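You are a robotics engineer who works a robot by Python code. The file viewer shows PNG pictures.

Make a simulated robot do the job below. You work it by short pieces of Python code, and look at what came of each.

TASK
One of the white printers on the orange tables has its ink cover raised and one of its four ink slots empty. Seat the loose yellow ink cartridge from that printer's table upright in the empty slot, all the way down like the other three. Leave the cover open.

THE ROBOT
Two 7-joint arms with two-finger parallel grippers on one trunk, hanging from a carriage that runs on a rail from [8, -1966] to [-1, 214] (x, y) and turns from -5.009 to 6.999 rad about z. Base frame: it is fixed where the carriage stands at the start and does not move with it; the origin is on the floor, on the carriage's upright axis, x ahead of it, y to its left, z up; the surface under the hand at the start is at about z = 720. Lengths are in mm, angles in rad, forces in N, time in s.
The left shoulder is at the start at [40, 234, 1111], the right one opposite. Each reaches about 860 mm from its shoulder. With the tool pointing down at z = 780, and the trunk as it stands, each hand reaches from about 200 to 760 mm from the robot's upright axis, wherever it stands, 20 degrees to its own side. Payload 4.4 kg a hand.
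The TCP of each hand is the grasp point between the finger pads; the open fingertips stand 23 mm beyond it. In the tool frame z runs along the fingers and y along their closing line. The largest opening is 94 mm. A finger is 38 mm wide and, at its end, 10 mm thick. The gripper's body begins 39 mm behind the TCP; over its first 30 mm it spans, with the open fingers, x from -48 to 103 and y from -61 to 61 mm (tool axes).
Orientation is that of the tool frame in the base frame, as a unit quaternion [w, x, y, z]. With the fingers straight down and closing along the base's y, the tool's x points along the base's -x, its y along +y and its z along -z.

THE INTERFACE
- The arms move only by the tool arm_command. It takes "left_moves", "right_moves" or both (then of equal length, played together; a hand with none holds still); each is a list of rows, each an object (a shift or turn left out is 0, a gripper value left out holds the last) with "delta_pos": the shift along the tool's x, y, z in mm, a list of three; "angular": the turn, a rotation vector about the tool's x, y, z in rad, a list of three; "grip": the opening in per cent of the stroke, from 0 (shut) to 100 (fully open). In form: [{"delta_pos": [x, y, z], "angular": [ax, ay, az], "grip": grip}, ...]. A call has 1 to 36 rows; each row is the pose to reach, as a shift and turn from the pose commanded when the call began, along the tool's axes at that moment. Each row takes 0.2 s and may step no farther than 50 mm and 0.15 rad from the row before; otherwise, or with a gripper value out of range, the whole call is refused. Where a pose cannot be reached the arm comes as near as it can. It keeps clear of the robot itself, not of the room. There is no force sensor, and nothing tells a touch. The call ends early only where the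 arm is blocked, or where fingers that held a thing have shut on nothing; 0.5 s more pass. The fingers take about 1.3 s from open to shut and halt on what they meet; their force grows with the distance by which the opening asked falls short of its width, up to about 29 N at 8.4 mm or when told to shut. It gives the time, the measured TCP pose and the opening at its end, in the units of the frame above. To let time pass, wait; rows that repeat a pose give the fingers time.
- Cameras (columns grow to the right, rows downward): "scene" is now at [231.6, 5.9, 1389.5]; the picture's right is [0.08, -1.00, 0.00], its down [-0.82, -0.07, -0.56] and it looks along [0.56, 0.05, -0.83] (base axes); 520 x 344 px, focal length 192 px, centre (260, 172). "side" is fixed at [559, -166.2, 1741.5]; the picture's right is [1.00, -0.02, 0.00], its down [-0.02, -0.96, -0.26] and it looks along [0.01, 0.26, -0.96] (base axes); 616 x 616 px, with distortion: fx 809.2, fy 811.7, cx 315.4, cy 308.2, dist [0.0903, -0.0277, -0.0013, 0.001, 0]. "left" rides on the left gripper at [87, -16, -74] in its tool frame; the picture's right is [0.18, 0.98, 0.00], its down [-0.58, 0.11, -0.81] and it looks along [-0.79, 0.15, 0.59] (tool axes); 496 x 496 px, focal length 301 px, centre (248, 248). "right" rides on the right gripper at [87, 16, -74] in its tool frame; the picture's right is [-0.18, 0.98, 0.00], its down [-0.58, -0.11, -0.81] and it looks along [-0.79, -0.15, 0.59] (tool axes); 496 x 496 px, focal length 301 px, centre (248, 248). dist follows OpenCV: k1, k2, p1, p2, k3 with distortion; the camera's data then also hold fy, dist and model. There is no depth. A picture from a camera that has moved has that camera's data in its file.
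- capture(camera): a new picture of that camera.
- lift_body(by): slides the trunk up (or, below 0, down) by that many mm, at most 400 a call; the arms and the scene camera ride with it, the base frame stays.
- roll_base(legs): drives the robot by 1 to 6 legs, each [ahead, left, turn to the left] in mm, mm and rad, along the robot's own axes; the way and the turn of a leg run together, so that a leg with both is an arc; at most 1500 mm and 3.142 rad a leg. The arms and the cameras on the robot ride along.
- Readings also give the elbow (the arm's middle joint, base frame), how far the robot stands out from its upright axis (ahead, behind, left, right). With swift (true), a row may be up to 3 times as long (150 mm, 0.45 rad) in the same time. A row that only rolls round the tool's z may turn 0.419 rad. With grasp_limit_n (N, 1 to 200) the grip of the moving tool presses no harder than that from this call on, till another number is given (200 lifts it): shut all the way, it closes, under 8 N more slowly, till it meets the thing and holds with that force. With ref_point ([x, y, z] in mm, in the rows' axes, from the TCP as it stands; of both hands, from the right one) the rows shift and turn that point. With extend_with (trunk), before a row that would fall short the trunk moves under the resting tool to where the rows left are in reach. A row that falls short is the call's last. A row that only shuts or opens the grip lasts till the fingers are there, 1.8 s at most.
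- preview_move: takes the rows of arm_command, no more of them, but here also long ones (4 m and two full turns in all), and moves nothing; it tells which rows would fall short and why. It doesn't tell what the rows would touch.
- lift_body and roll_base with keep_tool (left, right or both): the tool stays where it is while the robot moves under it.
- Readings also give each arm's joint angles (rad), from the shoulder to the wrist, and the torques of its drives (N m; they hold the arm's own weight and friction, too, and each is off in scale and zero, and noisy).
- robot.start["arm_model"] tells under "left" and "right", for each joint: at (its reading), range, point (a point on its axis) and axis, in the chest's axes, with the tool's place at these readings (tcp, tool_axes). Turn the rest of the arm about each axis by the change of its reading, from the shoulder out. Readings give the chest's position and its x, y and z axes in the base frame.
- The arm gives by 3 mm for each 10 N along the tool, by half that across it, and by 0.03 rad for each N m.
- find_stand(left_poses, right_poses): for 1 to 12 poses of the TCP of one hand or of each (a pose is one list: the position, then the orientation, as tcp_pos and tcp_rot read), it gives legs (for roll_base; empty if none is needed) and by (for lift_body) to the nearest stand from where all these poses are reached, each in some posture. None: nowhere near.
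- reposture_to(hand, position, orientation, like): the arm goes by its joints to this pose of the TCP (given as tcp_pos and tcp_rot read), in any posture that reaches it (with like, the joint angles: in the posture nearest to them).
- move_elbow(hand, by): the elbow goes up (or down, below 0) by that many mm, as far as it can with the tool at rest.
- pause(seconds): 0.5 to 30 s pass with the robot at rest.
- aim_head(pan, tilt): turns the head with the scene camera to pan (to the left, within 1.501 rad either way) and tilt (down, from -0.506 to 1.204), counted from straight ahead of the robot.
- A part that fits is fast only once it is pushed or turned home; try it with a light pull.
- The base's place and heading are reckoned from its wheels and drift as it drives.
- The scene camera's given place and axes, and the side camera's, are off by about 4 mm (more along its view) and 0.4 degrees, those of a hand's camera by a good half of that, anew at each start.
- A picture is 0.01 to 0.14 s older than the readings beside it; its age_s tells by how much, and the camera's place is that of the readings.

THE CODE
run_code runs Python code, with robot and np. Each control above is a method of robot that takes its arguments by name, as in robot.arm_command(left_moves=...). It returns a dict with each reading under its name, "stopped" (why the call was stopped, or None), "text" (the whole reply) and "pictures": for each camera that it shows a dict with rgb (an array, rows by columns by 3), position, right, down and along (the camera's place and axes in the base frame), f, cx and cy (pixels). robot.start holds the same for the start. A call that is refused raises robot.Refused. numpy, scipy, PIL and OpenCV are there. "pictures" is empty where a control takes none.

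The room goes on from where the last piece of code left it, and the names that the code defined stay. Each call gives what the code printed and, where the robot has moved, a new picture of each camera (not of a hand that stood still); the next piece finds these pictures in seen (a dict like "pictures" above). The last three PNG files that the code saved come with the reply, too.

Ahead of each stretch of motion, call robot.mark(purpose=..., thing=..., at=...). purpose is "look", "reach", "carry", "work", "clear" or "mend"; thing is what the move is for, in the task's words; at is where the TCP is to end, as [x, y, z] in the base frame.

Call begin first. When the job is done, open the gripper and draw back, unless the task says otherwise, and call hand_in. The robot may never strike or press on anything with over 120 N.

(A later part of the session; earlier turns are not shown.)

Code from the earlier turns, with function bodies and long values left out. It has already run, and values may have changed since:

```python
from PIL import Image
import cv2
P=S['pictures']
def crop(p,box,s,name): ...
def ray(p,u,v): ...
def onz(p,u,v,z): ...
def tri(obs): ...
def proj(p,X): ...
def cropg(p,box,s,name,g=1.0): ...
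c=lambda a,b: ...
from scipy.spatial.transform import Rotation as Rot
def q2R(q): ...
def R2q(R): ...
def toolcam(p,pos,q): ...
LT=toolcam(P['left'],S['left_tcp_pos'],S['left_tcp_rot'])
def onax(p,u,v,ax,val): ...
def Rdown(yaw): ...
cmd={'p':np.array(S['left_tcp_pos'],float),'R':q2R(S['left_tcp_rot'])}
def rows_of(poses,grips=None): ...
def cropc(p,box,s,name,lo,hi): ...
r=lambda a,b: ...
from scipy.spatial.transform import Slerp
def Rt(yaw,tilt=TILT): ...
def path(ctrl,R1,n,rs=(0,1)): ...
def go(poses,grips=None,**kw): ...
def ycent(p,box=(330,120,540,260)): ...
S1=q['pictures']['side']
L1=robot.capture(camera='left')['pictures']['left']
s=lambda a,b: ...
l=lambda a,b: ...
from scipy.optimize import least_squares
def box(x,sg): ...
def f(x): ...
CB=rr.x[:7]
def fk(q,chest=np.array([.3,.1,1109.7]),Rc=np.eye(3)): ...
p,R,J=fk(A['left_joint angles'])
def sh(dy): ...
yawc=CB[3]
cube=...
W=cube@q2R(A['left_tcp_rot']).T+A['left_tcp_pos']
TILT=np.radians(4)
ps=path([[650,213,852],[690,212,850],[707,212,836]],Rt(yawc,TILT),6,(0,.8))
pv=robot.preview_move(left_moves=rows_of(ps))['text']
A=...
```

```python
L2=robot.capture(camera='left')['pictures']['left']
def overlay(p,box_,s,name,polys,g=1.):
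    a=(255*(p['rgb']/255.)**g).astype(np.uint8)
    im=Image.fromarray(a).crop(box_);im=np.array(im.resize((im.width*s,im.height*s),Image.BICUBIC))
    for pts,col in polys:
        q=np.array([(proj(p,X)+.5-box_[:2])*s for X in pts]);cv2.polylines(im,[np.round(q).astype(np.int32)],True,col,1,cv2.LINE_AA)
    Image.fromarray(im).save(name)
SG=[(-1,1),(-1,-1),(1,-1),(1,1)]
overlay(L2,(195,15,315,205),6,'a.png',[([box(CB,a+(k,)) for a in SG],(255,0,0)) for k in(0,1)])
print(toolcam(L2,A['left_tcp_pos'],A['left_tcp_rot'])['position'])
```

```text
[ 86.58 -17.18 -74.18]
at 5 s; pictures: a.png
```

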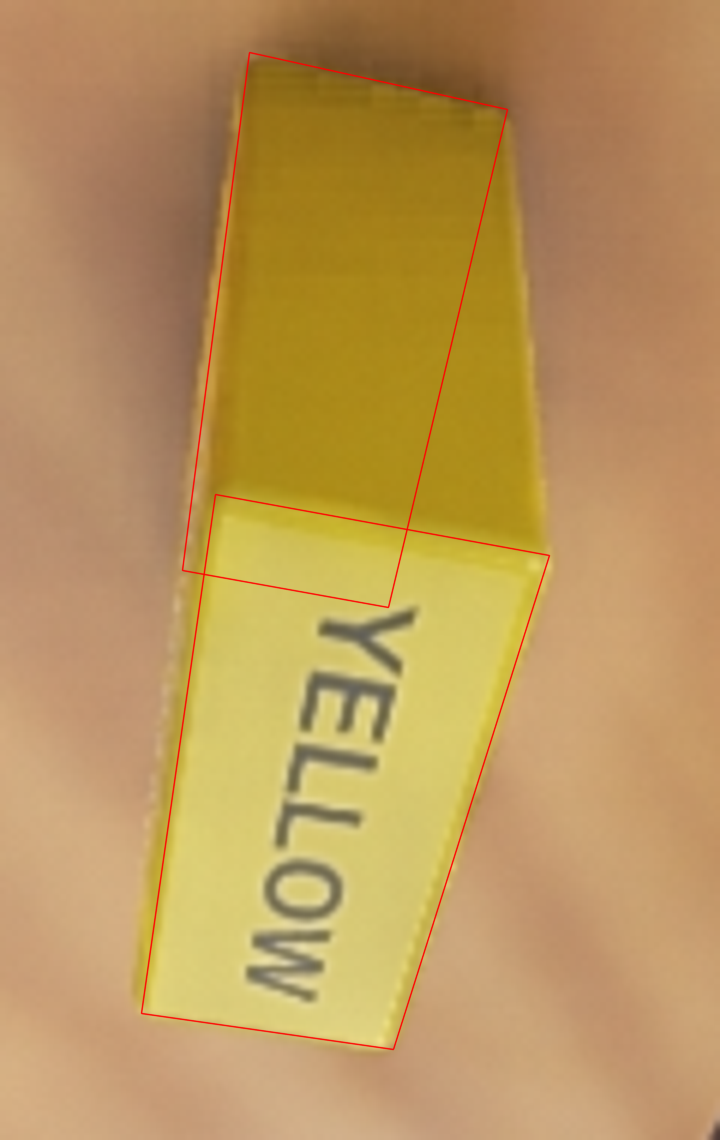

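```python
ps=path([[708.2,211.7,794]],Rt(yawc+.002,TILT),3)
robot.mark(purpose='reach',thing='yellow ink cartridge',at=[708,212,794])
A=go(ps+[ps[-1]],[54,50,46,0])
```

```text
t: 6.6
left_tcp_pos: [707.9, 210.3, 793.6]
left_tcp_rot: [0.031, -0.39, 0.92, 0.014]
left_gripper_width: 23.3
left_joint angles: [1.33, 0.278, -1.539, 0.698, 1.381, -1.351, 1.246]
left_joint torques: [26.32, -0.77, 4.5, 0.32, -0.05, -0.05, 0.03]
left_elbow: [397.0, 305.3, 1025.4]
right_tcp_pos: [410.0, -183.1, 1193.4]
right_tcp_rot: [0.0, 0.0, 1.0, 0.0]
right_gripper_width: 93.9
right_joint angles: [1.848, 0.724, -1.175, 1.951, -1.126, 2.009, -1.77]
right_joint torques: [14.99, -2.7, 9.34, -2.53, 0.12, -0.03, 0.19]
right_elbow: [327.2, -459.6, 1206.1]
left joints allow a turn about the tool's z of: [4.189, -1.745]
trunk travel left (down, up): [-248.0, 522.0]
robot x, y, heading: [0.3, -2.8, -0.001]
stands out: [760.0, 94.0, 374.0, 537.0]
chest position: [-0.2, 1.1, 1111.1]
chest axes: [[1.0, 0.0, 0.0], [0.0, 1.0, 0.0], [0.0, 0.0, 1.0]]
head pan, tilt: [0.082, 0.976]
stopped None
err [-0.3 -1.4 -0.4] [-0.01  0.14 -0.32]
at 7 s; pictures: scene, left, side
```

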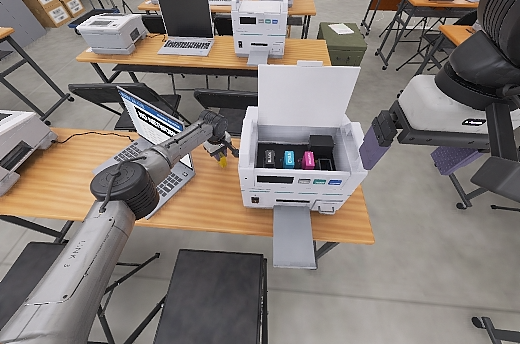

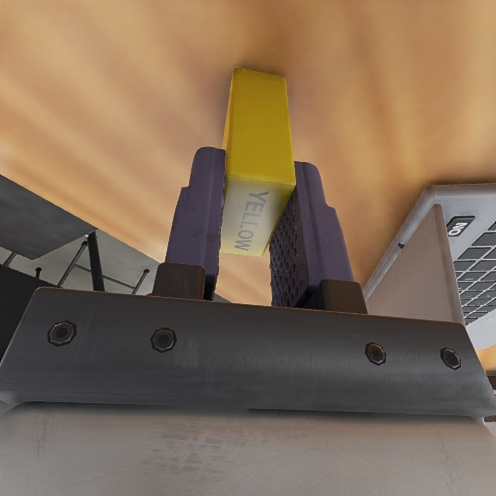

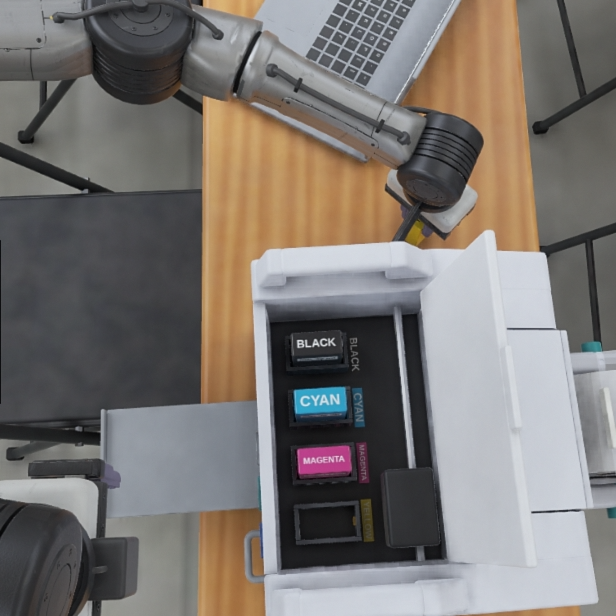

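```python
L3=robot.capture(camera='left')['pictures']['left'];A3=A
from scipy.interpolate import BSpline
def bpath(ctrl,R1,n,rs=(0,1)):
    c=np.array([cmd['p']]+[np.array(q,float) for q in ctrl]);k=3
    kn=np.r_[[0]*k,np.linspace(0,1,len(c)-k+1),[1]*k];t=np.linspace(0,1,600);B=BSpline(kn,c,k)(t)
    L=np.r_[0,np.cumsum(np.linalg.norm(np.diff(B,axis=0),axis=1))]
    v=np.minimum(1,np.minimum((np.arange(n)+1)/3.2,(n-np.arange(n))/3.6));E=np.cumsum(v)/v.sum()
    sl=Slerp([0,1],Rot.from_matrix([cmd['R'],R1]))
    return [(np.array([np.interp(e*L[-1],L,B[:,j]) for j in range(3)]),sl(float(np.clip((e-rs[0])/(rs[1]-rs[0]),0,1))).as_matrix()) for e in E]
yaws=np.radians(2.7)
ps=bpath([[706,213,900],[675,212,1060],[605,160,1140],[583,20,1135],[574,-130,1095],[571,-159,1058]],Rt(yaws,TILT),21,(.33,.85))
for p,R in ps: print(p,round(np.degrees(np.arctan2(-R[1,0],-R[0,0])),1))
print(robot.preview_move(left_moves=rows_of(ps+[([571,-159,965],Rt(yaws,TILT))]))['text'])
```

```text
[707.9  211.84 805.78] 46.3
[706.94 212.07 829.32] 46.3
[704.55 212.23 864.59] 46.3
[700.63 212.06 902.09] 46.3
[695.09 211.3  939.37] 46.3
[687.68 209.63 976.3 ] 46.3
[ 678.01  206.49 1012.59] 46.3
[ 665.51  200.84 1047.69] 42.8
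[ 649.64  190.76 1080.3 ] 38.3
[ 630.95  173.13 1107.68] 33.8
[ 613.12  145.58 1125.73] 29.3
[ 600.75  110.99 1133.56] 24.8
[ 592.98   74.15 1134.22] 20.3
[ 587.75   36.99 1130.72] 15.7
[ 583.85   -0.03 1124.77] 11.2
[ 580.63  -36.79 1117.02] 6.7
[ 577.78  -73.02 1107.02] 2.7
[ 575.15 -108.2  1093.75] 2.7
[ 573.05 -135.71 1078.8 ] 2.7
[ 571.67 -152.01 1065.76] 2.7
[ 571. -159. 1058.] 2.7
every row is in reach
at 7 s; pictures: scene, side
```

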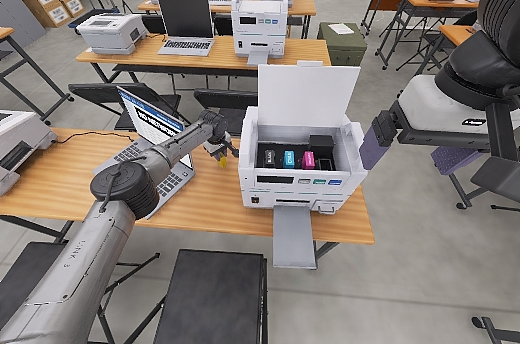

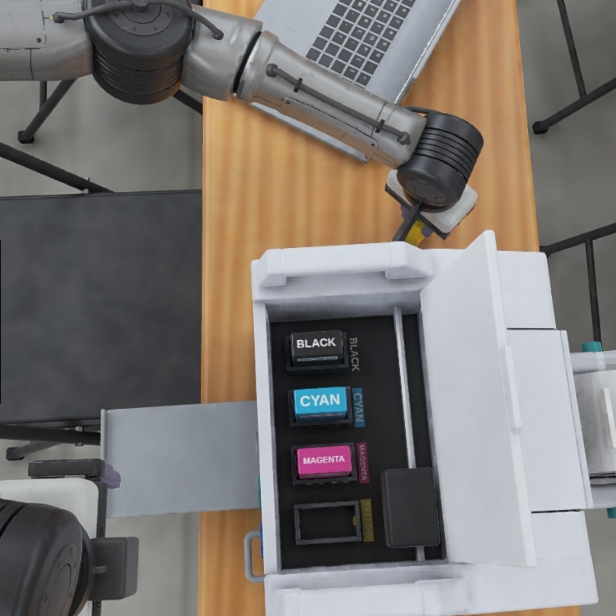

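```python
robot.mark(purpose='carry',thing='yellow ink cartridge',at=[571,-159,969])
A=go(ps)
```

```text
t: 11.3
left_tcp_pos: [570.2, -159.6, 1059.0]
left_tcp_rot: [0.034, -0.021, 0.999, -0.001]
left_gripper_width: 23.3
left_joint angles: [1.758, -0.232, -1.524, 0.873, 1.648, -1.658, 1.154]
left_joint torques: [23.02, 2.28, 5.87, -1.29, -0.17, 0.02, 0.05]
left_elbow: [392.4, 119.4, 1180.0]
right_tcp_pos: [410.0, -183.1, 1193.4]
right_tcp_rot: [0.0, 0.0, 1.0, 0.0]
right_gripper_width: 93.9
right_joint angles: [1.848, 0.724, -1.173, 1.951, -1.126, 2.009, -1.77]
right_joint torques: [14.88, -2.14, 9.32, -2.43, 0.03, -0.05, 0.18]
right_elbow: [327.2, -459.6, 1206.1]
left joints allow a turn about the tool's z of: [4.014, -1.745]
trunk travel left (down, up): [-248.0, 522.0]
robot x, y, heading: [0.3, -2.8, -0.001]
stands out: [616.0, 94.0, 303.0, 537.0]
chest position: [-0.3, 0.9, 1110.8]
chest axes: [[1.0, 0.0, 0.0], [0.0, 1.0, -0.0001], [0.0, 0.0001, 1.0]]
head pan, tilt: [0.082, 0.976]
stopped None
err [-0.8 -0.6  1. ] [-0.2  0.1 -0.3]
at 11 s; pictures: scene, left, side
```

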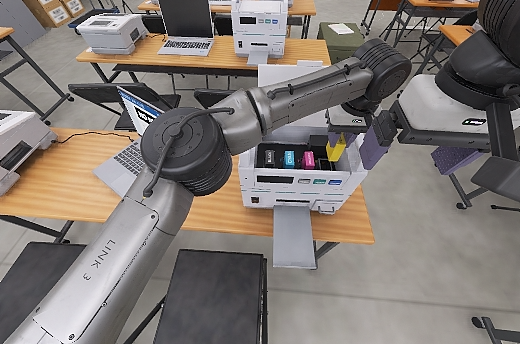

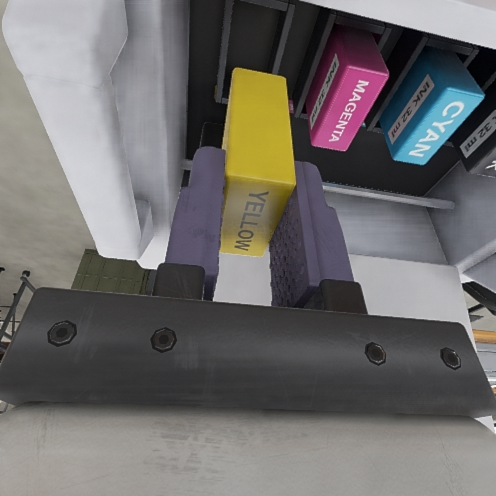

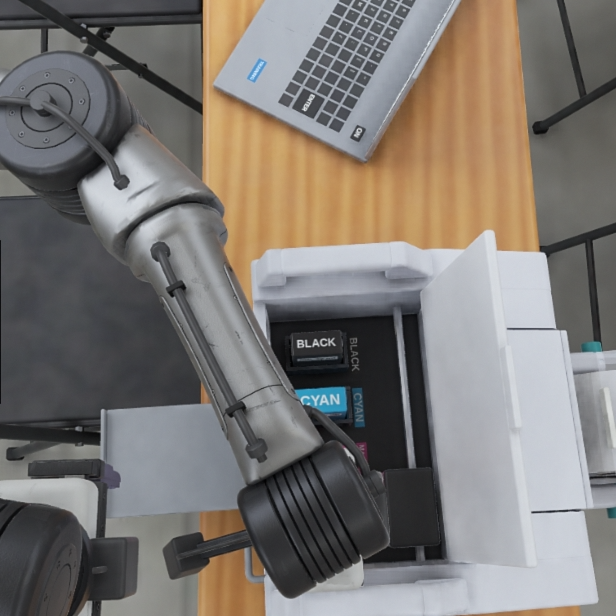

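```python
def avgcap(cam,n=4):
    qs=[robot.capture(camera=cam)['pictures'][cam] for _ in range(n)];d=dict(qs[-1]);d['rgb']=np.mean([q['rgb'] for q in qs],0).round().astype(np.uint8);return d
L4=avgcap('left');A4=A;R4=avgcap('right')
print(toolcam(L4,A['left_tcp_pos'],A['left_tcp_rot'])['position'],toolcam(L3,A3['left_tcp_pos'],A3['left_tcp_rot'])['position'])
cropg(L4,(205,0,405,165),6,'a.png',.6)
cropg(L4,(205,55,315,270),5,'b.png',1)
cropg(R4,(220,100,440,300),5,'c.png',.8)
```

```text
[ 85.61 -15.96 -75.53] [ 85.9  -15.93 -74.84]
at 11 s; pictures: a.png, b.png, c.png
```

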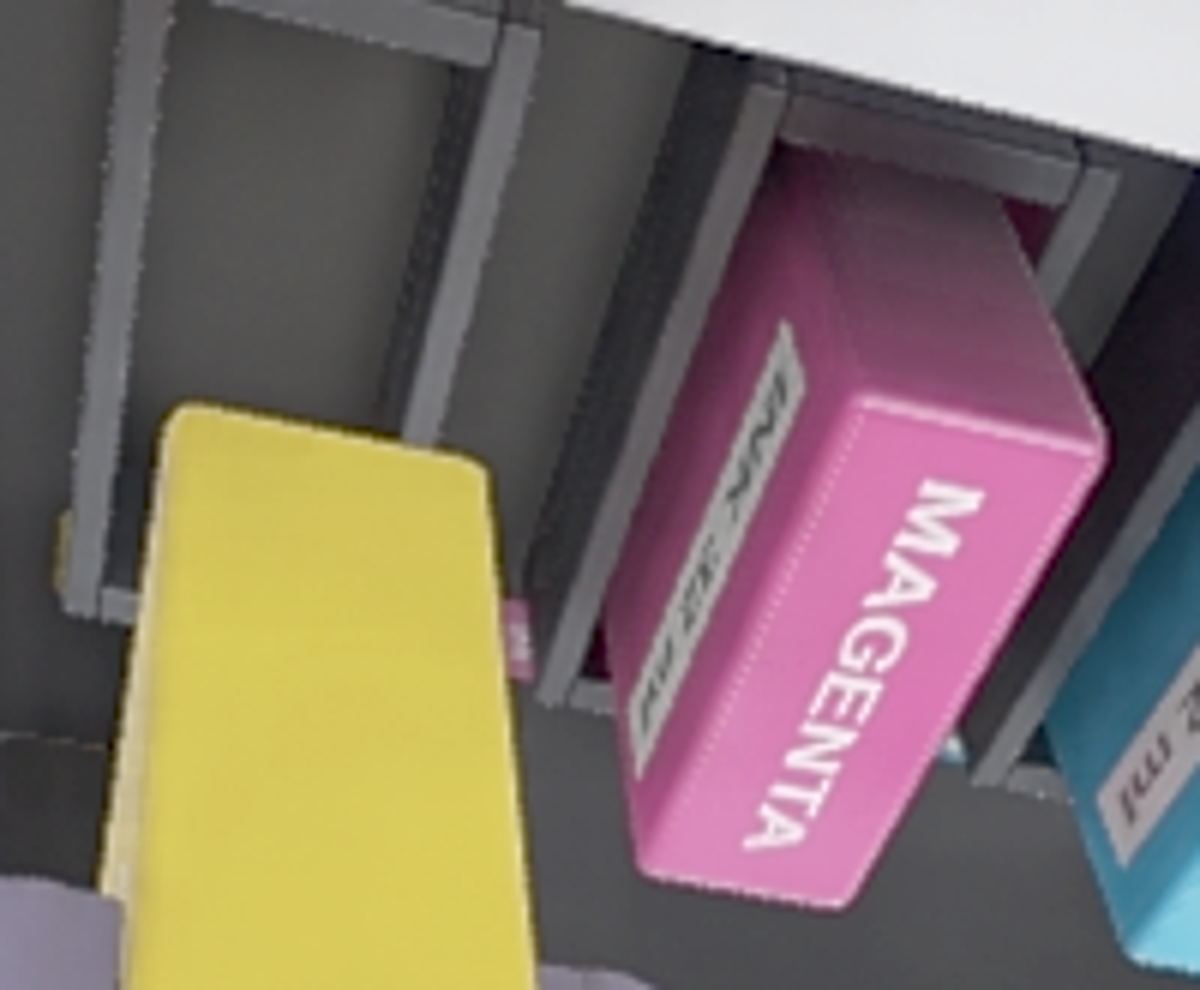

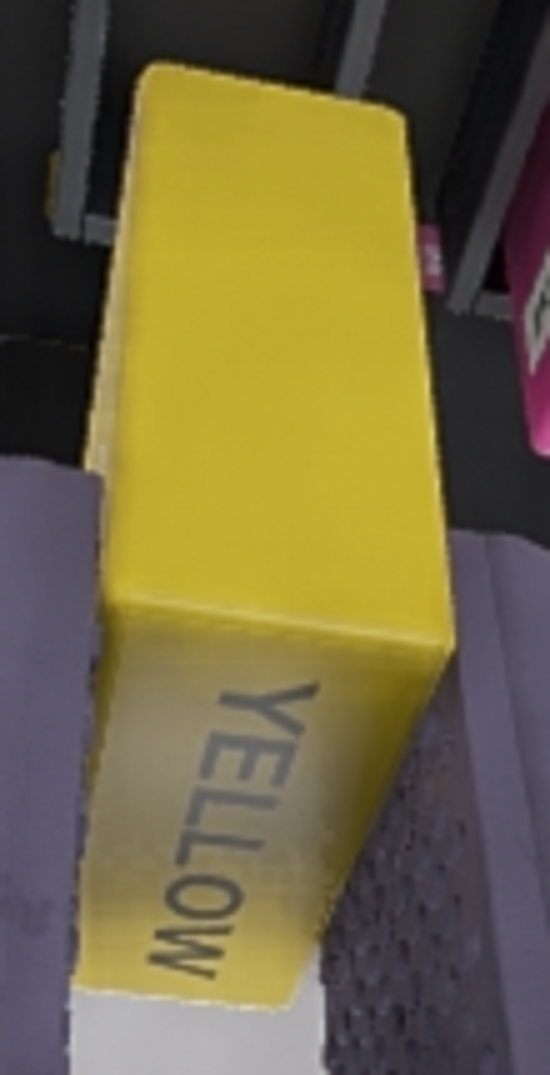

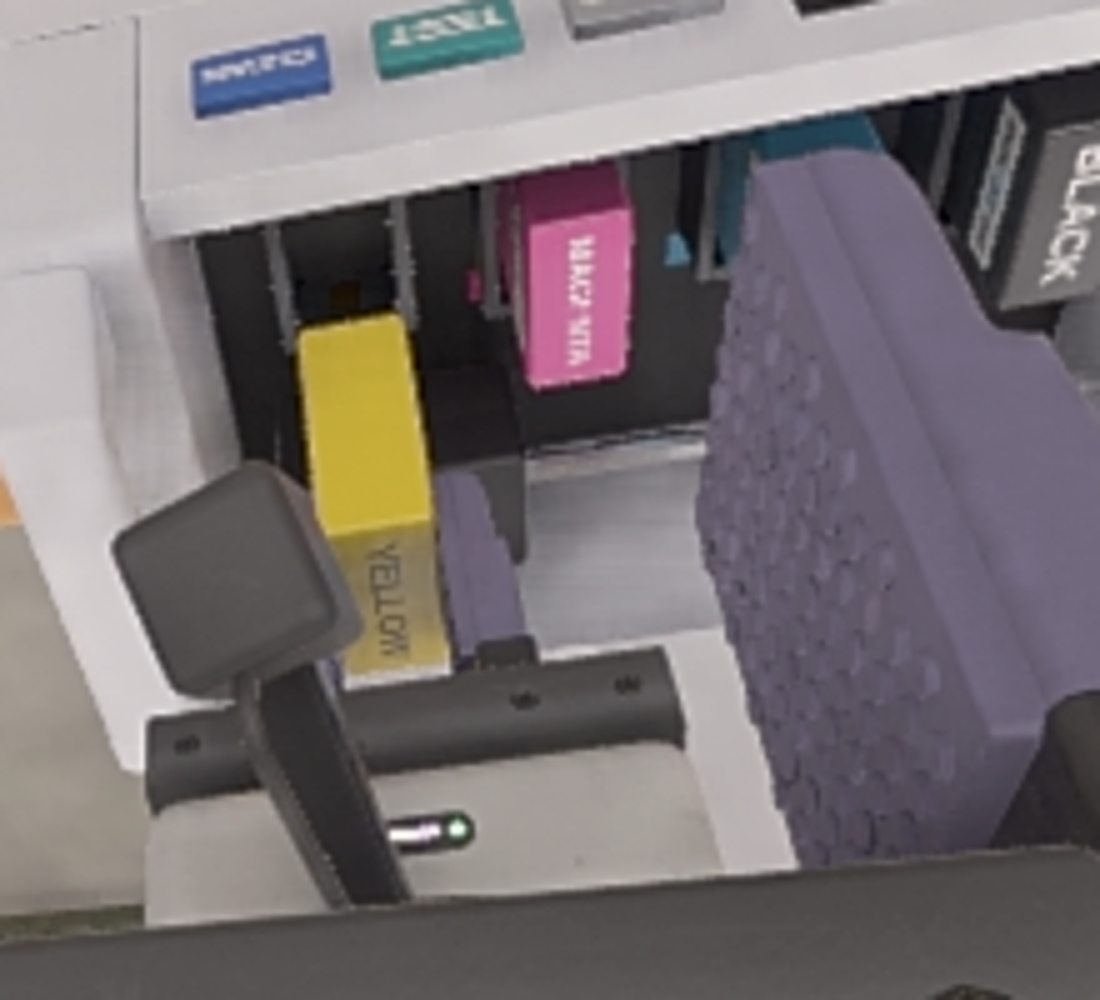

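```python
a=lambda x,y:('L',205+x/6-.5,y/6-.5)
b=lambda x,y:('L',205+x/5-.5,55+y/5-.5)
s=lambda x,y:('S',280+x/9-.5,435+y/9-.5)
r=lambda x,y:('R',255+x/10-.5,120+y/10-.5)
r5=lambda x,y:('R',220+x/5-.5,100+y/5-.5)
cams={'L':L4,'S':P['side'],'R':P['right']}
OBS=[(('o',0,-1,1),a(540,30)),(('i',0,-1,1),a(490,68)),(('o',0,1,-1),a(64,613)),(('i',0,1,-1),a(102,587)),
(('o',1,-1,-1),a(752,82)),(('o',1,-1,1),a(1120,173)),(('i',1,-1,1),a(1063,205)),(('o',1,1,-1),a(533,700)),(('i',1,1,-1),a(575,678)),(('o',2,1,-1),a(968,782)),
(('o',0,-1,1),s(122,630)),(('o',0,1,1),s(710,588)),(('o',0,1,-1),s(738,950)),(('o',0,-1,-1),s(145,992)),
(('i',0,-1,1),s(170,668)),(('i',0,1,1),s(668,635)),(('i',0,1,-1),s(690,910)),(('i',0,-1,-1),s(188,945)),
(('o',1,-1,1),s(95,100)),(('o',1,1,1),s(668,62)),(('o',1,1,-1),s(693,410)),(('o',1,-1,-1),s(115,448)),
(('o',0,1,1),r(488,465)),(('o',0,1,-1),r(222,510)),
(('m',-1,-1,0),a(853,388)),(('m',-1,1,0),a(1117,445)),(('m',1,1,0),a(850,913)),(('m',1,-1,0),a(635,877)),
(('m',-1,1,0),s(153,122)),(('m',-1,-1,0),s(170,360)),(('m',1,1,0),s(630,90)),(('m',1,-1,0),s(648,328)),
(('m',-1,1,0),r(915,208)),(('m',-1,-1,0),r(706,252)),(('m',1,1,0),r(905,548)),(('m',1,-1,0),r(706,582)),
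(('y',-1,-1,1),a(168,400)),(('y',-1,1,1),a(488,455)),(('y',-1,-1,0),b(102,592)),(('y',-1,1,0),b(458,644)),(('y',1,1,0),b(290,1011)),
(('y',-1,-1,1),r5(298,331)),(('y',-1,1,1),r5(403,312)),(('y',-1,1,0),r5(434,517)),(('y',1,1,0),r5(450,667))]
LINES=[(('o',0,-1),a(121,10)),(('i',0,-1),a(168,10)),(('o',0,-1),a(90,330)),(('i',0,-1),a(131,330)),(('i',0,1),a(405,430)),(('o',0,1),a(440,435))]
def slotpt(x,kind,k,su,sv):
    u=np.array([np.cos(x[3]),np.sin(x[3]),0]);v=np.array([-u[1],u[0],0]);t=x[7] if kind=='o' else 0
    return x[:3]+su*(x[5]/2+t)*u+(sv*(x[6]/2+t)+k*x[4])*v
def ypt(x,su,sv,k):
    return x[14:17]+Rot.from_euler('xyz',x[17:20]).apply([su*x[8]/2,sv*x[9]/2,-k*x[10]])
def pt(x,d):
    if d[0] in 'oi': return slotpt(x,*d)
    if d[0]=='m': return box([*x[11:14],x[3],*x[8:11]],d[1:])
    return ypt(x,*d[1:])
def f(x):
    off={'L':0,'S':x[20:23],'R':x[23:26]};out=[proj(cams[o[0]],pt(x,d)+off[o[0]])-o[1:] for d,o in OBS]
    for (k,i,sv),o in LINES:
        p0=proj(L4,slotpt(x,k,i,-1,sv));p1=proj(L4,slotpt(x,k,i,1,sv));d=(p1-p0)/np.linalg.norm(p1-p0);e=np.array(o[1:])-p0;out.append([d[0]*e[1]-d[1]*e[0]])
    out+=[x[20:23]/np.array([15,15,20]),x[23:26]/8,x[17:19]/.02,[(x[10]-66)/2]]
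    return np.concatenate(out)
x0=np.r_[570.5,-158.6,928,.047,54,54,28,4.5,50,24,66,569,-104,966,571,-159,1055,0,0,.047,np.zeros(6)]
rr=least_squares(f,x0);X=rr.x
print('rms',np.sqrt((rr.fun**2).mean()),np.abs(rr.fun).max())
print('slot',X[:3],np.degrees(X[3]),X[4:8]);print('cart dims',X[8:11],'mag',X[11:14],'mag slot',slotpt(X,'i',1,0,0));print('yellow top',X[14:17],np.degrees(X[17:20]),'bottom',ypt(X,0,0,1));print(X[20:])
print('handle',[onz(L4,*q,1020) for q in [(104,85),(122,170),(138,250)]])
```

```text
rms 0.3337907663385011 0.8362775570425924
slot [ 570.38 -160.37  935.12] 2.3321032926948697 [55.58 54.48 28.76  3.89]
cart dims [49.52 23.85 65.4 ] mag [ 568.33 -104.72  972.68] mag slot [ 568.12 -104.84  935.12]
yellow top [ 573.27 -159.24 1056.29] [-0.23  0.44  2.41] bottom [ 572.78 -159.52  990.89]
[-0.06  1.73  1.74 -0.19 -1.24 -5.67]
handle [array([ 551.78, -218.59, 1020.  ]), array([ 593.8 , -217.19, 1020.  ]), array([ 668.16, -215.35, 1020.  ])]
at 11 s; pictures: none, as the robot has not moved
```

```python
X4=X.copy()
Rins=Rot.from_rotvec(np.radians([.15,-.3,0])).as_matrix()@Rt(yaws,TILT)
robot.mark(purpose='carry',thing='yellow ink cartridge',at=[568.3,-160,974])
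A=go(path([[568.3,-160.0,1008]],Rins,4))
L5=avgcap('left');R5=avgcap('right');A5=A
polys=[([slotpt(X,k,i,*q) for q in SG],(255,0,0)) for k in 'oi' for i in (0,1,2)]+[([pt(X,('m',*q,0)) for q in SG],(0,255,0))]
overlay(L5,(195,0,455,215),5,'a.png',polys,.6)
cropg(R5,(255,120,365,240),8,'b.png',.7)
```

```text
t: 12.6
left_tcp_pos: [568.2, -159.0, 1009.6]
left_tcp_rot: [0.039, -0.021, 0.999, 0.001]
left_gripper_width: 23.3
left_joint angles: [1.696, -0.216, -1.585, 0.939, 1.621, -1.585, 1.199]
left_joint torques: [23.82, 0.68, 6.31, -1.28, -0.07, -0.19, 0.03]
left_elbow: [396.2, 123.1, 1155.4]
right_tcp_pos: [410.0, -183.1, 1193.2]
right_tcp_rot: [0.0, 0.0, 1.0, 0.0]
right_gripper_width: 93.9
right_joint angles: [1.85, 0.724, -1.173, 1.95, -1.124, 2.011, -1.77]
right_joint torques: [14.79, -3.11, 9.89, -2.86, 0.17, 0.04, 0.16]
right_elbow: [324.7, -461.3, 1202.5]
left joints allow a turn about the tool's z of: [4.189, -1.745]
trunk travel left (down, up): [-248.0, 522.0]
robot x, y, heading: [0.3, -2.8, -0.001]
stands out: [613.0, 94.0, 303.0, 537.0]
chest position: [-0.0, -1.0, 1110.6]
chest axes: [[1.0, 0.0, -0.0001], [0.0, 1.0, 0.0001], [0.0001, -0.0001, 1.0]]
head pan, tilt: [0.082, 0.976]
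stopped None
err [-0.1  1.   1.6] [-0.11 -0.17 -0.29]
at 13 s; pictures: scene, left, side, a.png, b.png
```

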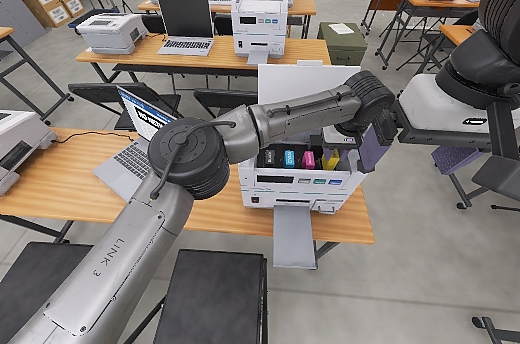

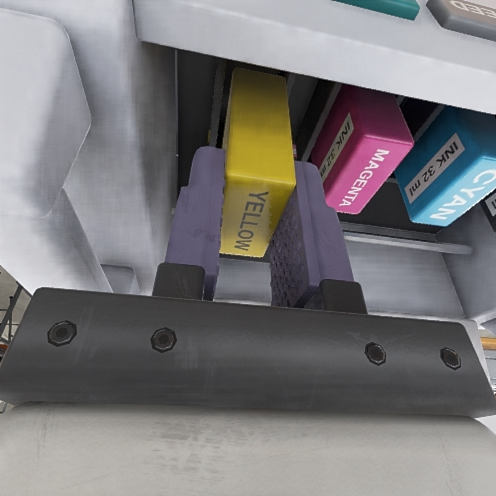

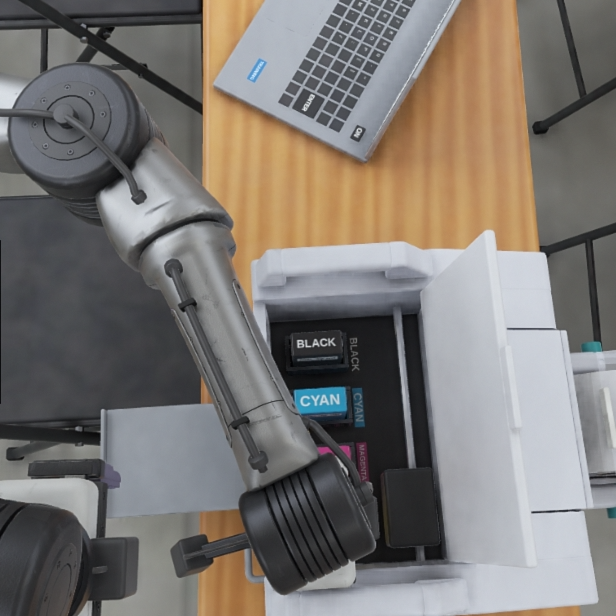

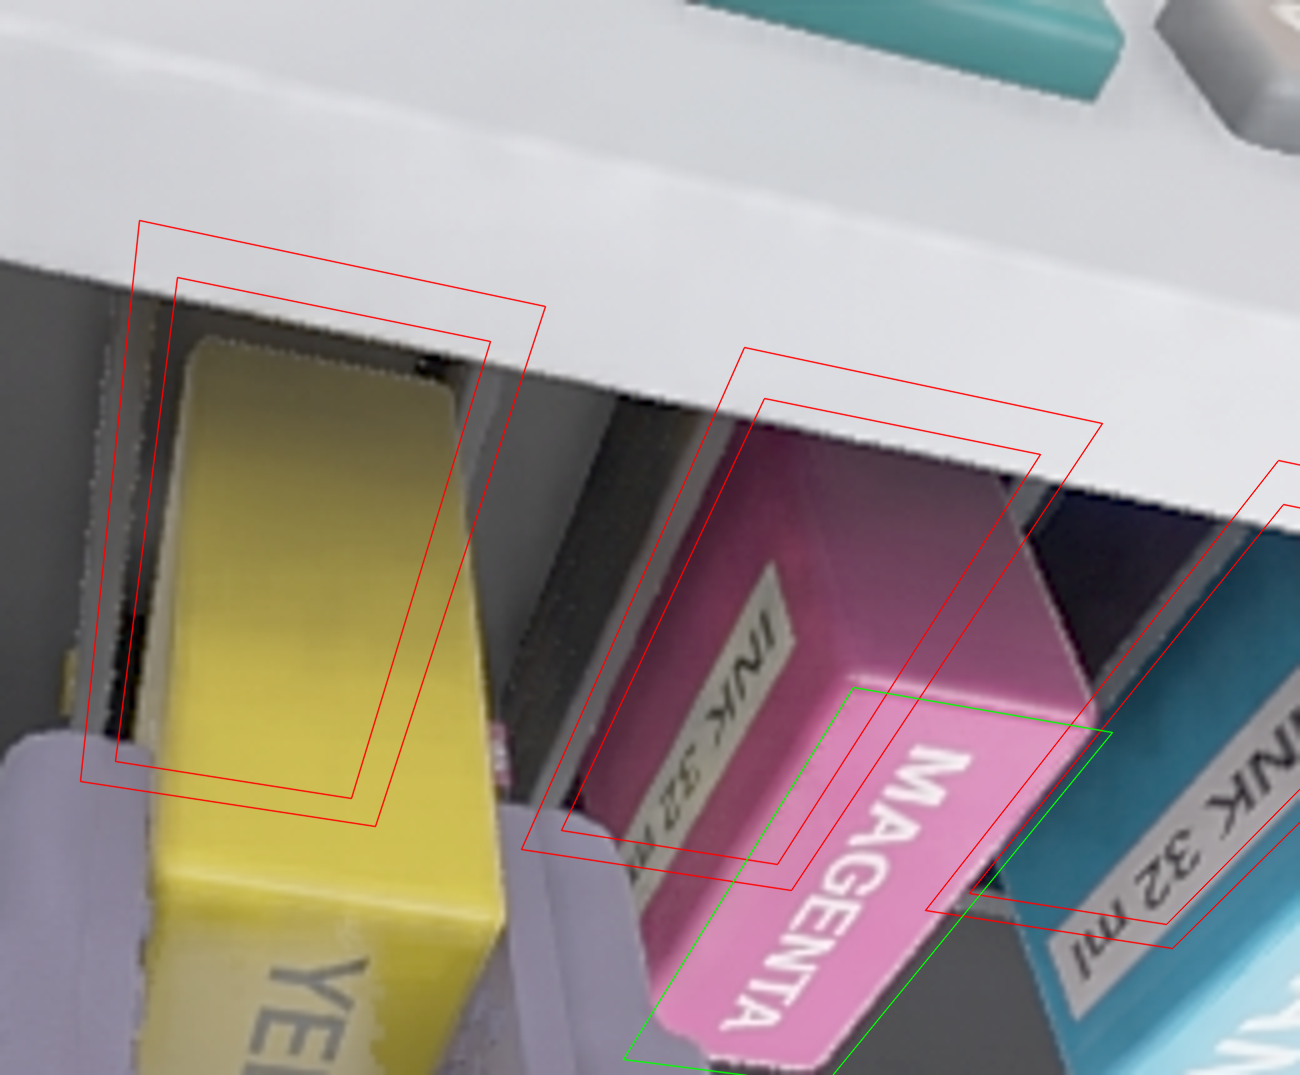

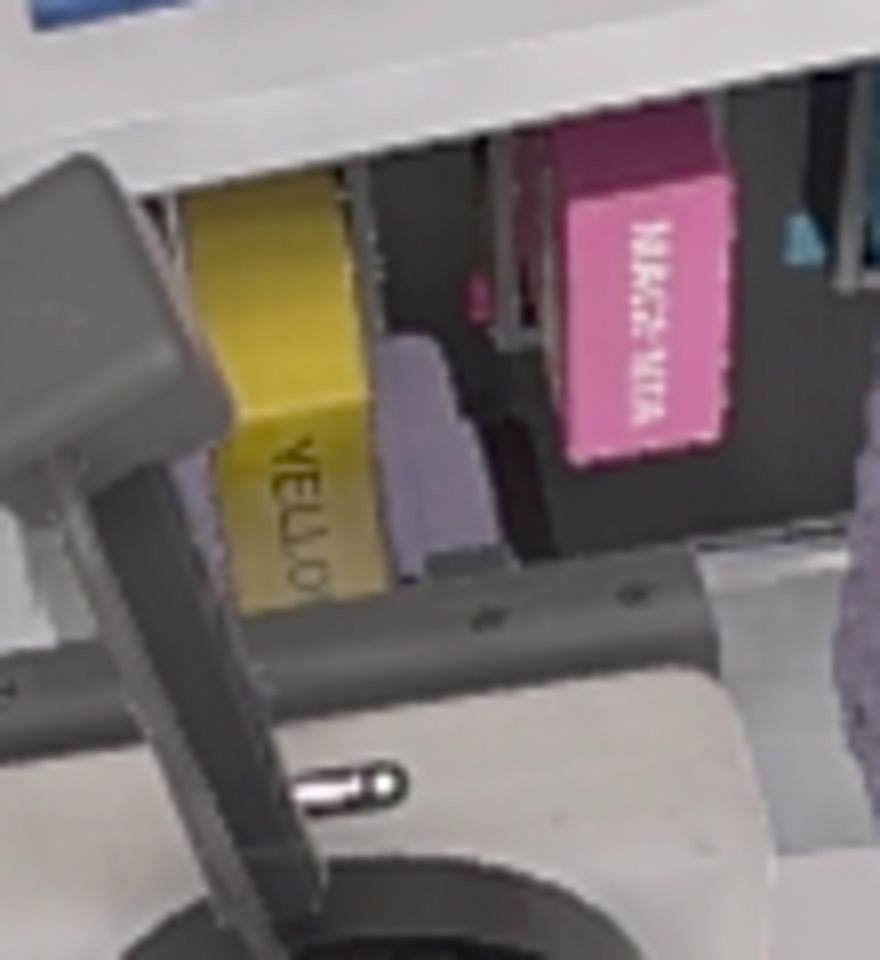

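```python
a5=lambda x,y:np.array([195+x/5-.5,y/5-.5])
O5=[(('m',-1,-1,0),a5(842,670)),(('m',-1,1,0),a5(1103,718)),(('m',1,1,0),a5(818,1072)),(('i',2,1,-1),a5(968,885))]
LN5=[(('o',0,-1),a5(114,310)),(('i',0,-1),a5(155,310)),(('o',0,-1),a5(73,720)),(('i',0,-1),a5(109,720)),(('i',0,1),a5(468,380)),(('o',0,1),a5(505,385)),(('o',0,1),a5(470,495)),(('o',1,-1),a5(697,420)),(('i',1,-1),a5(733,430)),(('o',1,-1),a5(535,790))]
def camadj(L,y):
    d=dict(L);d['position']=L['position']+y[:3];R=Rot.from_rotvec(y[3:6])
    for k in('right','down','along'): d[k]=R.apply(np.array(L[k]))
    return d
def g(y,x):
    L=camadj(L5,y);out=[proj(L,pt(x,d))-o for d,o in O5]
    for (k,i,sv),o in LN5:
        p0=proj(L,slotpt(x,k,i,-1,sv));p1=proj(L,slotpt(x,k,i,1,sv));d=(p1-p0)/np.linalg.norm(p1-p0);e=o-p0;out.append([d[0]*e[1]-d[1]*e[0]])
    return np.concatenate(out+[y[:3]/3,y[3:]/.006])
rr=least_squares(lambda z:np.r_[f(z[:26]),g(z[26:],z[:26])],np.r_[X,np.zeros(6)]);X=rr.x[:26];y=rr.x[26:]
print(y[:3],np.degrees(y[3:]),np.abs(rr.fun).max())
def ax(L): return np.array([L['right'],L['down'],L['along']]).T
La=camadj(L5,y);T=lambda p:La['position']+ax(La)@ax(L4).T@(p-L4['position'])
print('slot',X[:3],'mag top',X[11:14]);print('bottom',T(ypt(X,0,0,1)),'top',T(ypt(X,0,0,0)))
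d=T(ypt(X,1,0,1))-T(ypt(X,-1,0,1));print(np.degrees(np.arctan2(d[1],d[0])),np.degrees(X[3]))
print(toolcam(La,A['left_tcp_pos'],A['left_tcp_rot'])['position'])
```

```text
[0.85 1.42 0.18] [-0.01 -0.07 -0.04] 0.8370500592996564
slot [ 570.35 -160.38  935.24] mag top [ 568.41 -104.68  972.44]
bottom [ 570.26 -159.76  941.22] top [ 570.06 -160.06 1006.69]
2.4834311875206247 2.356817681497998
[ 86.87 -17.78 -75.29]
at 13 s; pictures: none, as the robot has not moved
```

```python
robot.mark(purpose='work',thing='yellow ink cartridge into the empty slot',at=[568.4,-160.3,974])
ps=[(np.array([568.4,-160.3,z]),Rins) for z in (1004,998,990,982,976,972,969)]
A=go(ps)
L6=avgcap('left');R6=avgcap('right');A6=A
polys=[([slotpt(X,k,i,*q) for q in SG],(255,0,0)) for k in 'oi' for i in (0,1,2)]+[([pt(X,('m',*q,0)) for q in SG],(0,255,0))]
overlay(L6,(195,85,475,310),5,'a.png',polys[-1:],.7)
cropg(R6,(255,120,365,240),8,'b.png',.7)
```

```text
t: 14.3
left_tcp_pos: [567.9, -160.8, 975.0]
left_tcp_rot: [0.036, -0.021, 0.999, 0.003]
left_gripper_width: 23.3
left_joint angles: [1.637, -0.211, -1.604, 0.956, 1.583, -1.548, 1.21]
left_joint torques: [18.5, -0.39, 4.0, -1.36, -0.25, 0.11, -0.01]
left_elbow: [399.4, 127.3, 1134.7]
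right_tcp_pos: [410.4, -183.1, 1193.5]
right_tcp_rot: [0.0, 0.0, 1.0, 0.0]
right_gripper_width: 93.9
right_joint angles: [1.848, 0.724, -1.173, 1.95, -1.124, 2.011, -1.77]
right_joint torques: [14.35, -1.41, 8.84, -2.42, 0.09, -0.06, 0.19]
right_elbow: [325.4, -460.0, 1207.8]
left joints allow a turn about the tool's z of: [4.189, -1.745]
trunk travel left (down, up): [-248.0, 522.0]
robot x, y, heading: [0.3, -2.8, -0.001]
stands out: [613.0, 94.0, 302.0, 537.0]
chest position: [0.5, -1.2, 1110.9]
chest axes: [[1.0, 0.0, 0.0004], [0.0, 1.0, -0.0001], [-0.0004, 0.0001, 1.0]]
head pan, tilt: [0.082, 0.976]
stopped None
err [-0.5 -0.5  6. ] [ 0.11  0.18 -0.28]
at 14 s; pictures: scene, left, side, a.png, b.png
```

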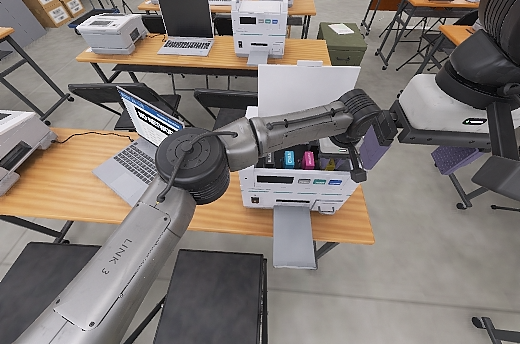

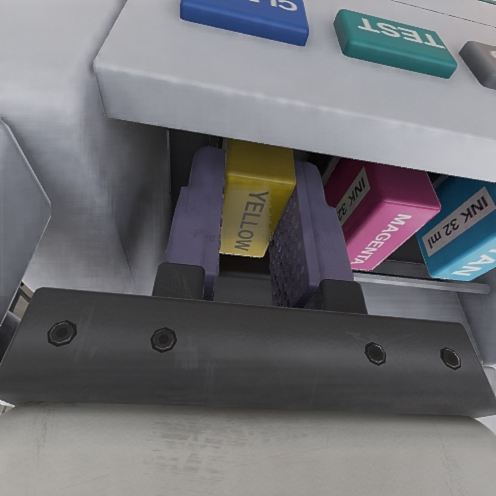

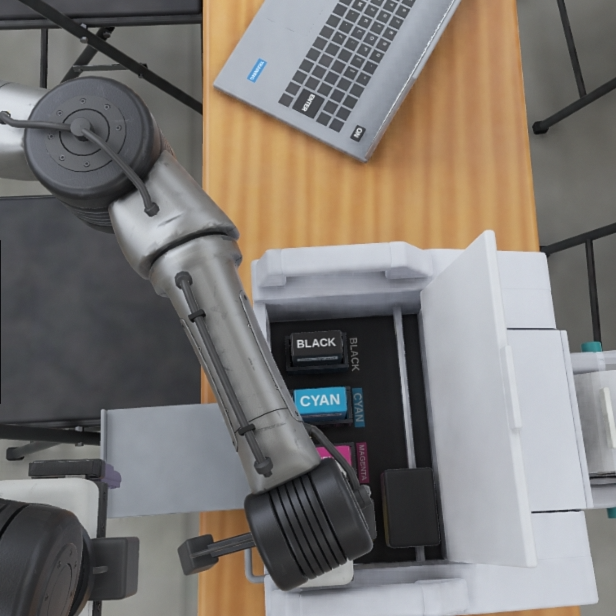

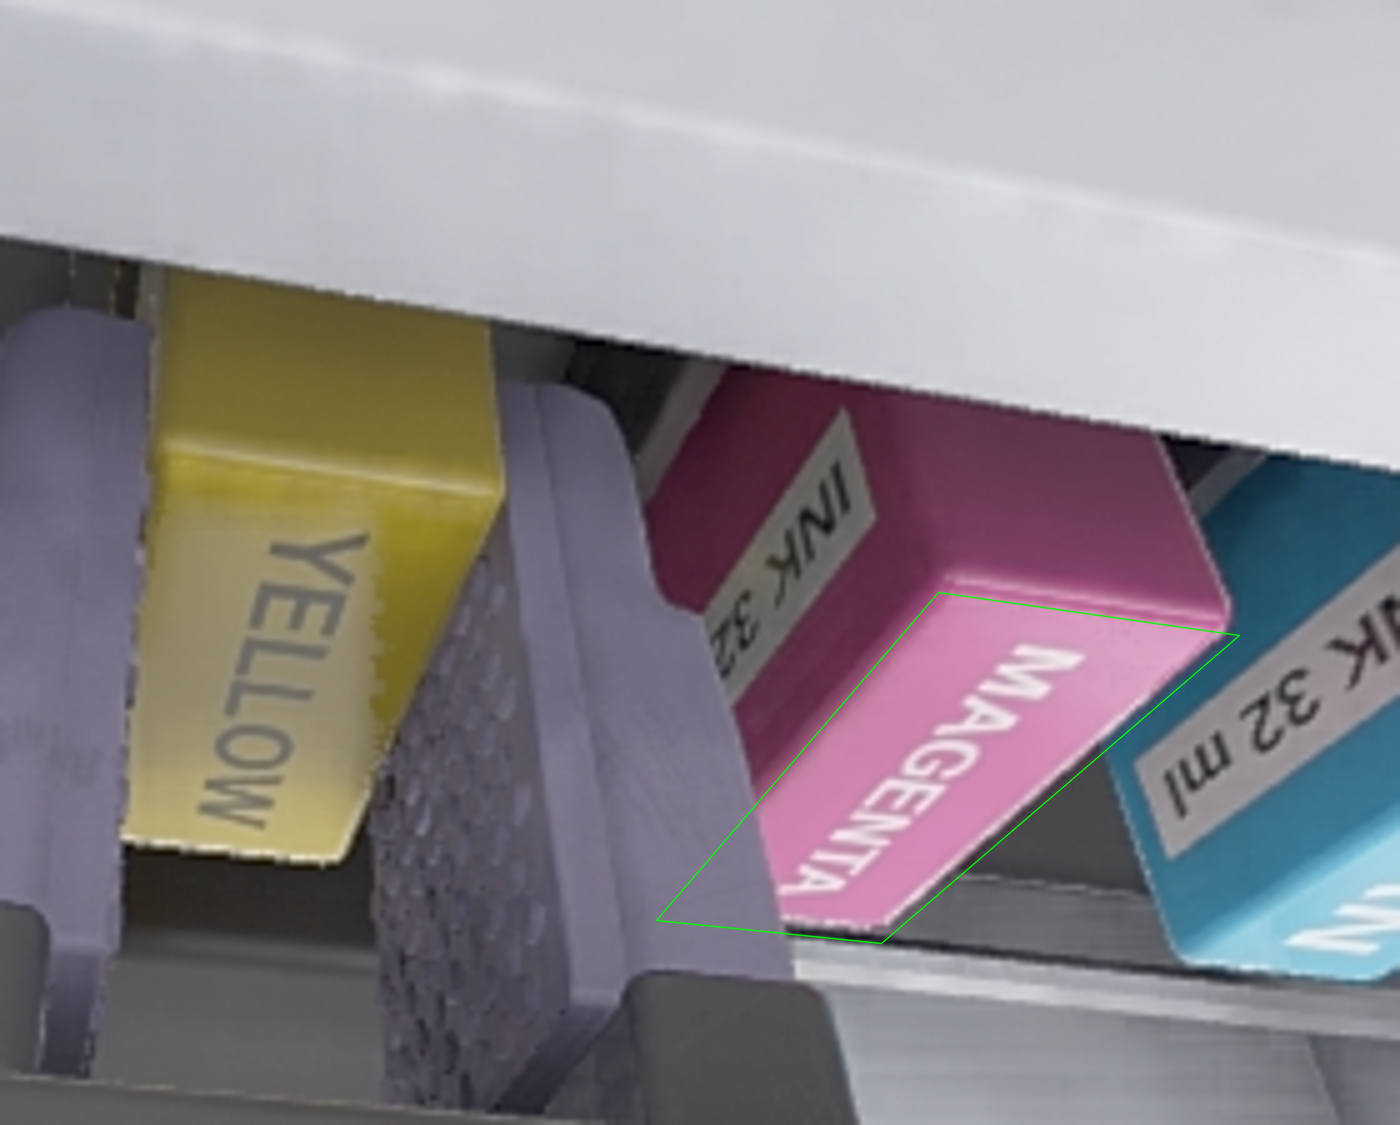

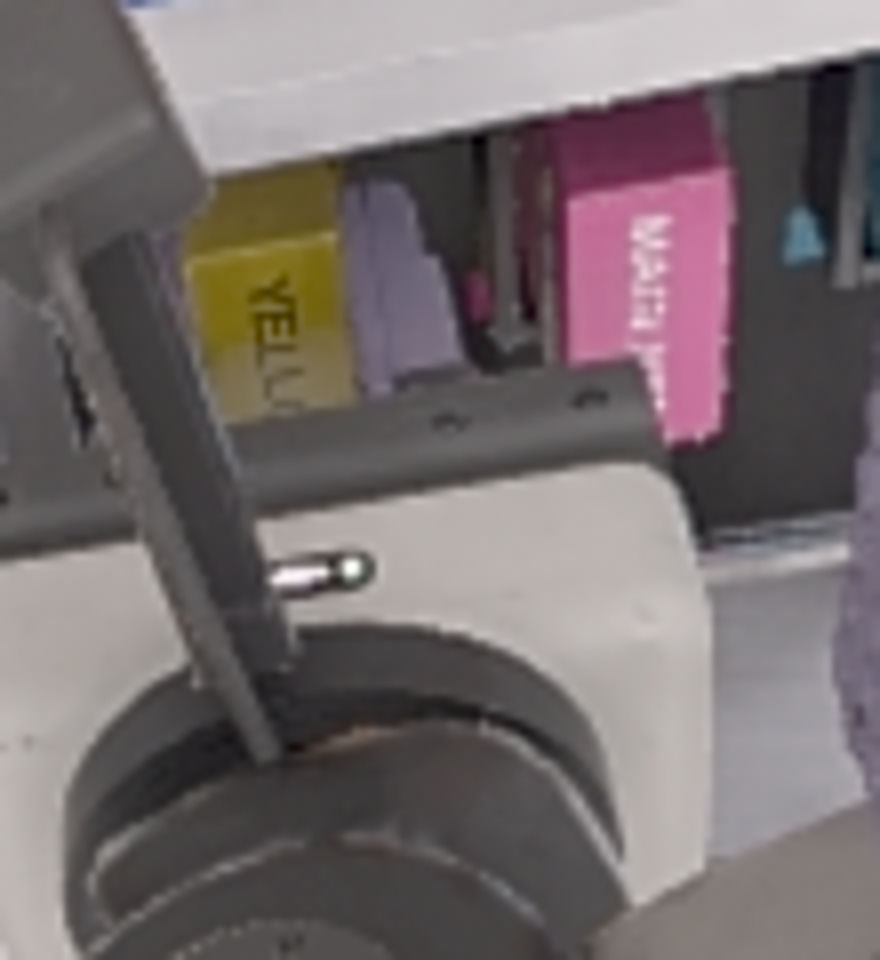

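```python
a6=lambda x,y:np.array([195+x/5-.5,85+y/5-.5])
O6=[(('m',-1,-1,0),a6(935,570)),(('m',-1,1,0),a6(1240,615)),(('m',1,1,0),a6(880,933))]
rr=least_squares(lambda y:np.concatenate([proj(camadj(L6,y),pt(X,d))-o for d,o in O6]+[y[:3]/3,y[3:]/.004]),np.zeros(6));La=camadj(L6,rr.x)
print(rr.x,'yellow top',T(ypt(X,0,0,0)),'magenta top',X[11:14])
robot.mark(purpose='work',thing='light pull on the yellow ink cartridge',at=[568.4,-160.3,977.5])
A=go([(np.array([568.4,-160.3,z]),Rins) for z in (974,977.5)])
L7=avgcap('left')
a=np.vstack([L6['rgb'][130:290,195:475],L7['rgb'][130:290,195:475]]);cropg(a,(0,0,280,320),4,'a.png',.7)
```

```text
[ 1.48  1.08  0.44 -0.    0.   -0.  ] yellow top [ 570.41 -159.46  971.09] magenta top [ 568.41 -104.68  972.44]
t: 15.1
left_tcp_pos: [567.6, -159.8, 979.4]
left_tcp_rot: [0.038, -0.021, 0.999, 0.003]
left_gripper_width: 23.3
left_joint angles: [1.644, -0.211, -1.6, 0.958, 1.581, -1.553, 1.211]
left_joint torques: [23.99, 0.74, 6.48, -0.84, 0.0, -0.17, 0.03]
left_elbow: [398.4, 125.3, 1134.8]
right_tcp_pos: [410.1, -183.2, 1193.5]
right_tcp_rot: [0.0, 0.0, 1.0, 0.0]
right_gripper_width: 93.9
right_joint angles: [1.85, 0.723, -1.173, 1.95, -1.124, 2.011, -1.77]
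right_joint torques: [15.02, -3.01, 10.19, -2.81, 0.23, -0.04, 0.22]
right_elbow: [325.4, -460.0, 1207.8]
left joints allow a turn about the tool's z of: [4.189, -1.745]
trunk travel left (down, up): [-248.0, 522.0]
robot x, y, heading: [0.3, -2.8, -0.001]
stands out: [612.0, 94.0, 302.0, 537.0]
chest position: [0.2, -1.1, 1110.7]
chest axes: [[1.0, 0.0, 0.0001], [0.0, 1.0, 0.0], [-0.0001, 0.0, 1.0]]
head pan, tilt: [0.082, 0.976]
stopped None
err [-0.8  0.5  1.9] [ 0.12 -0.05 -0.28]
at 15 s; pictures: scene, left, side, a.png
```

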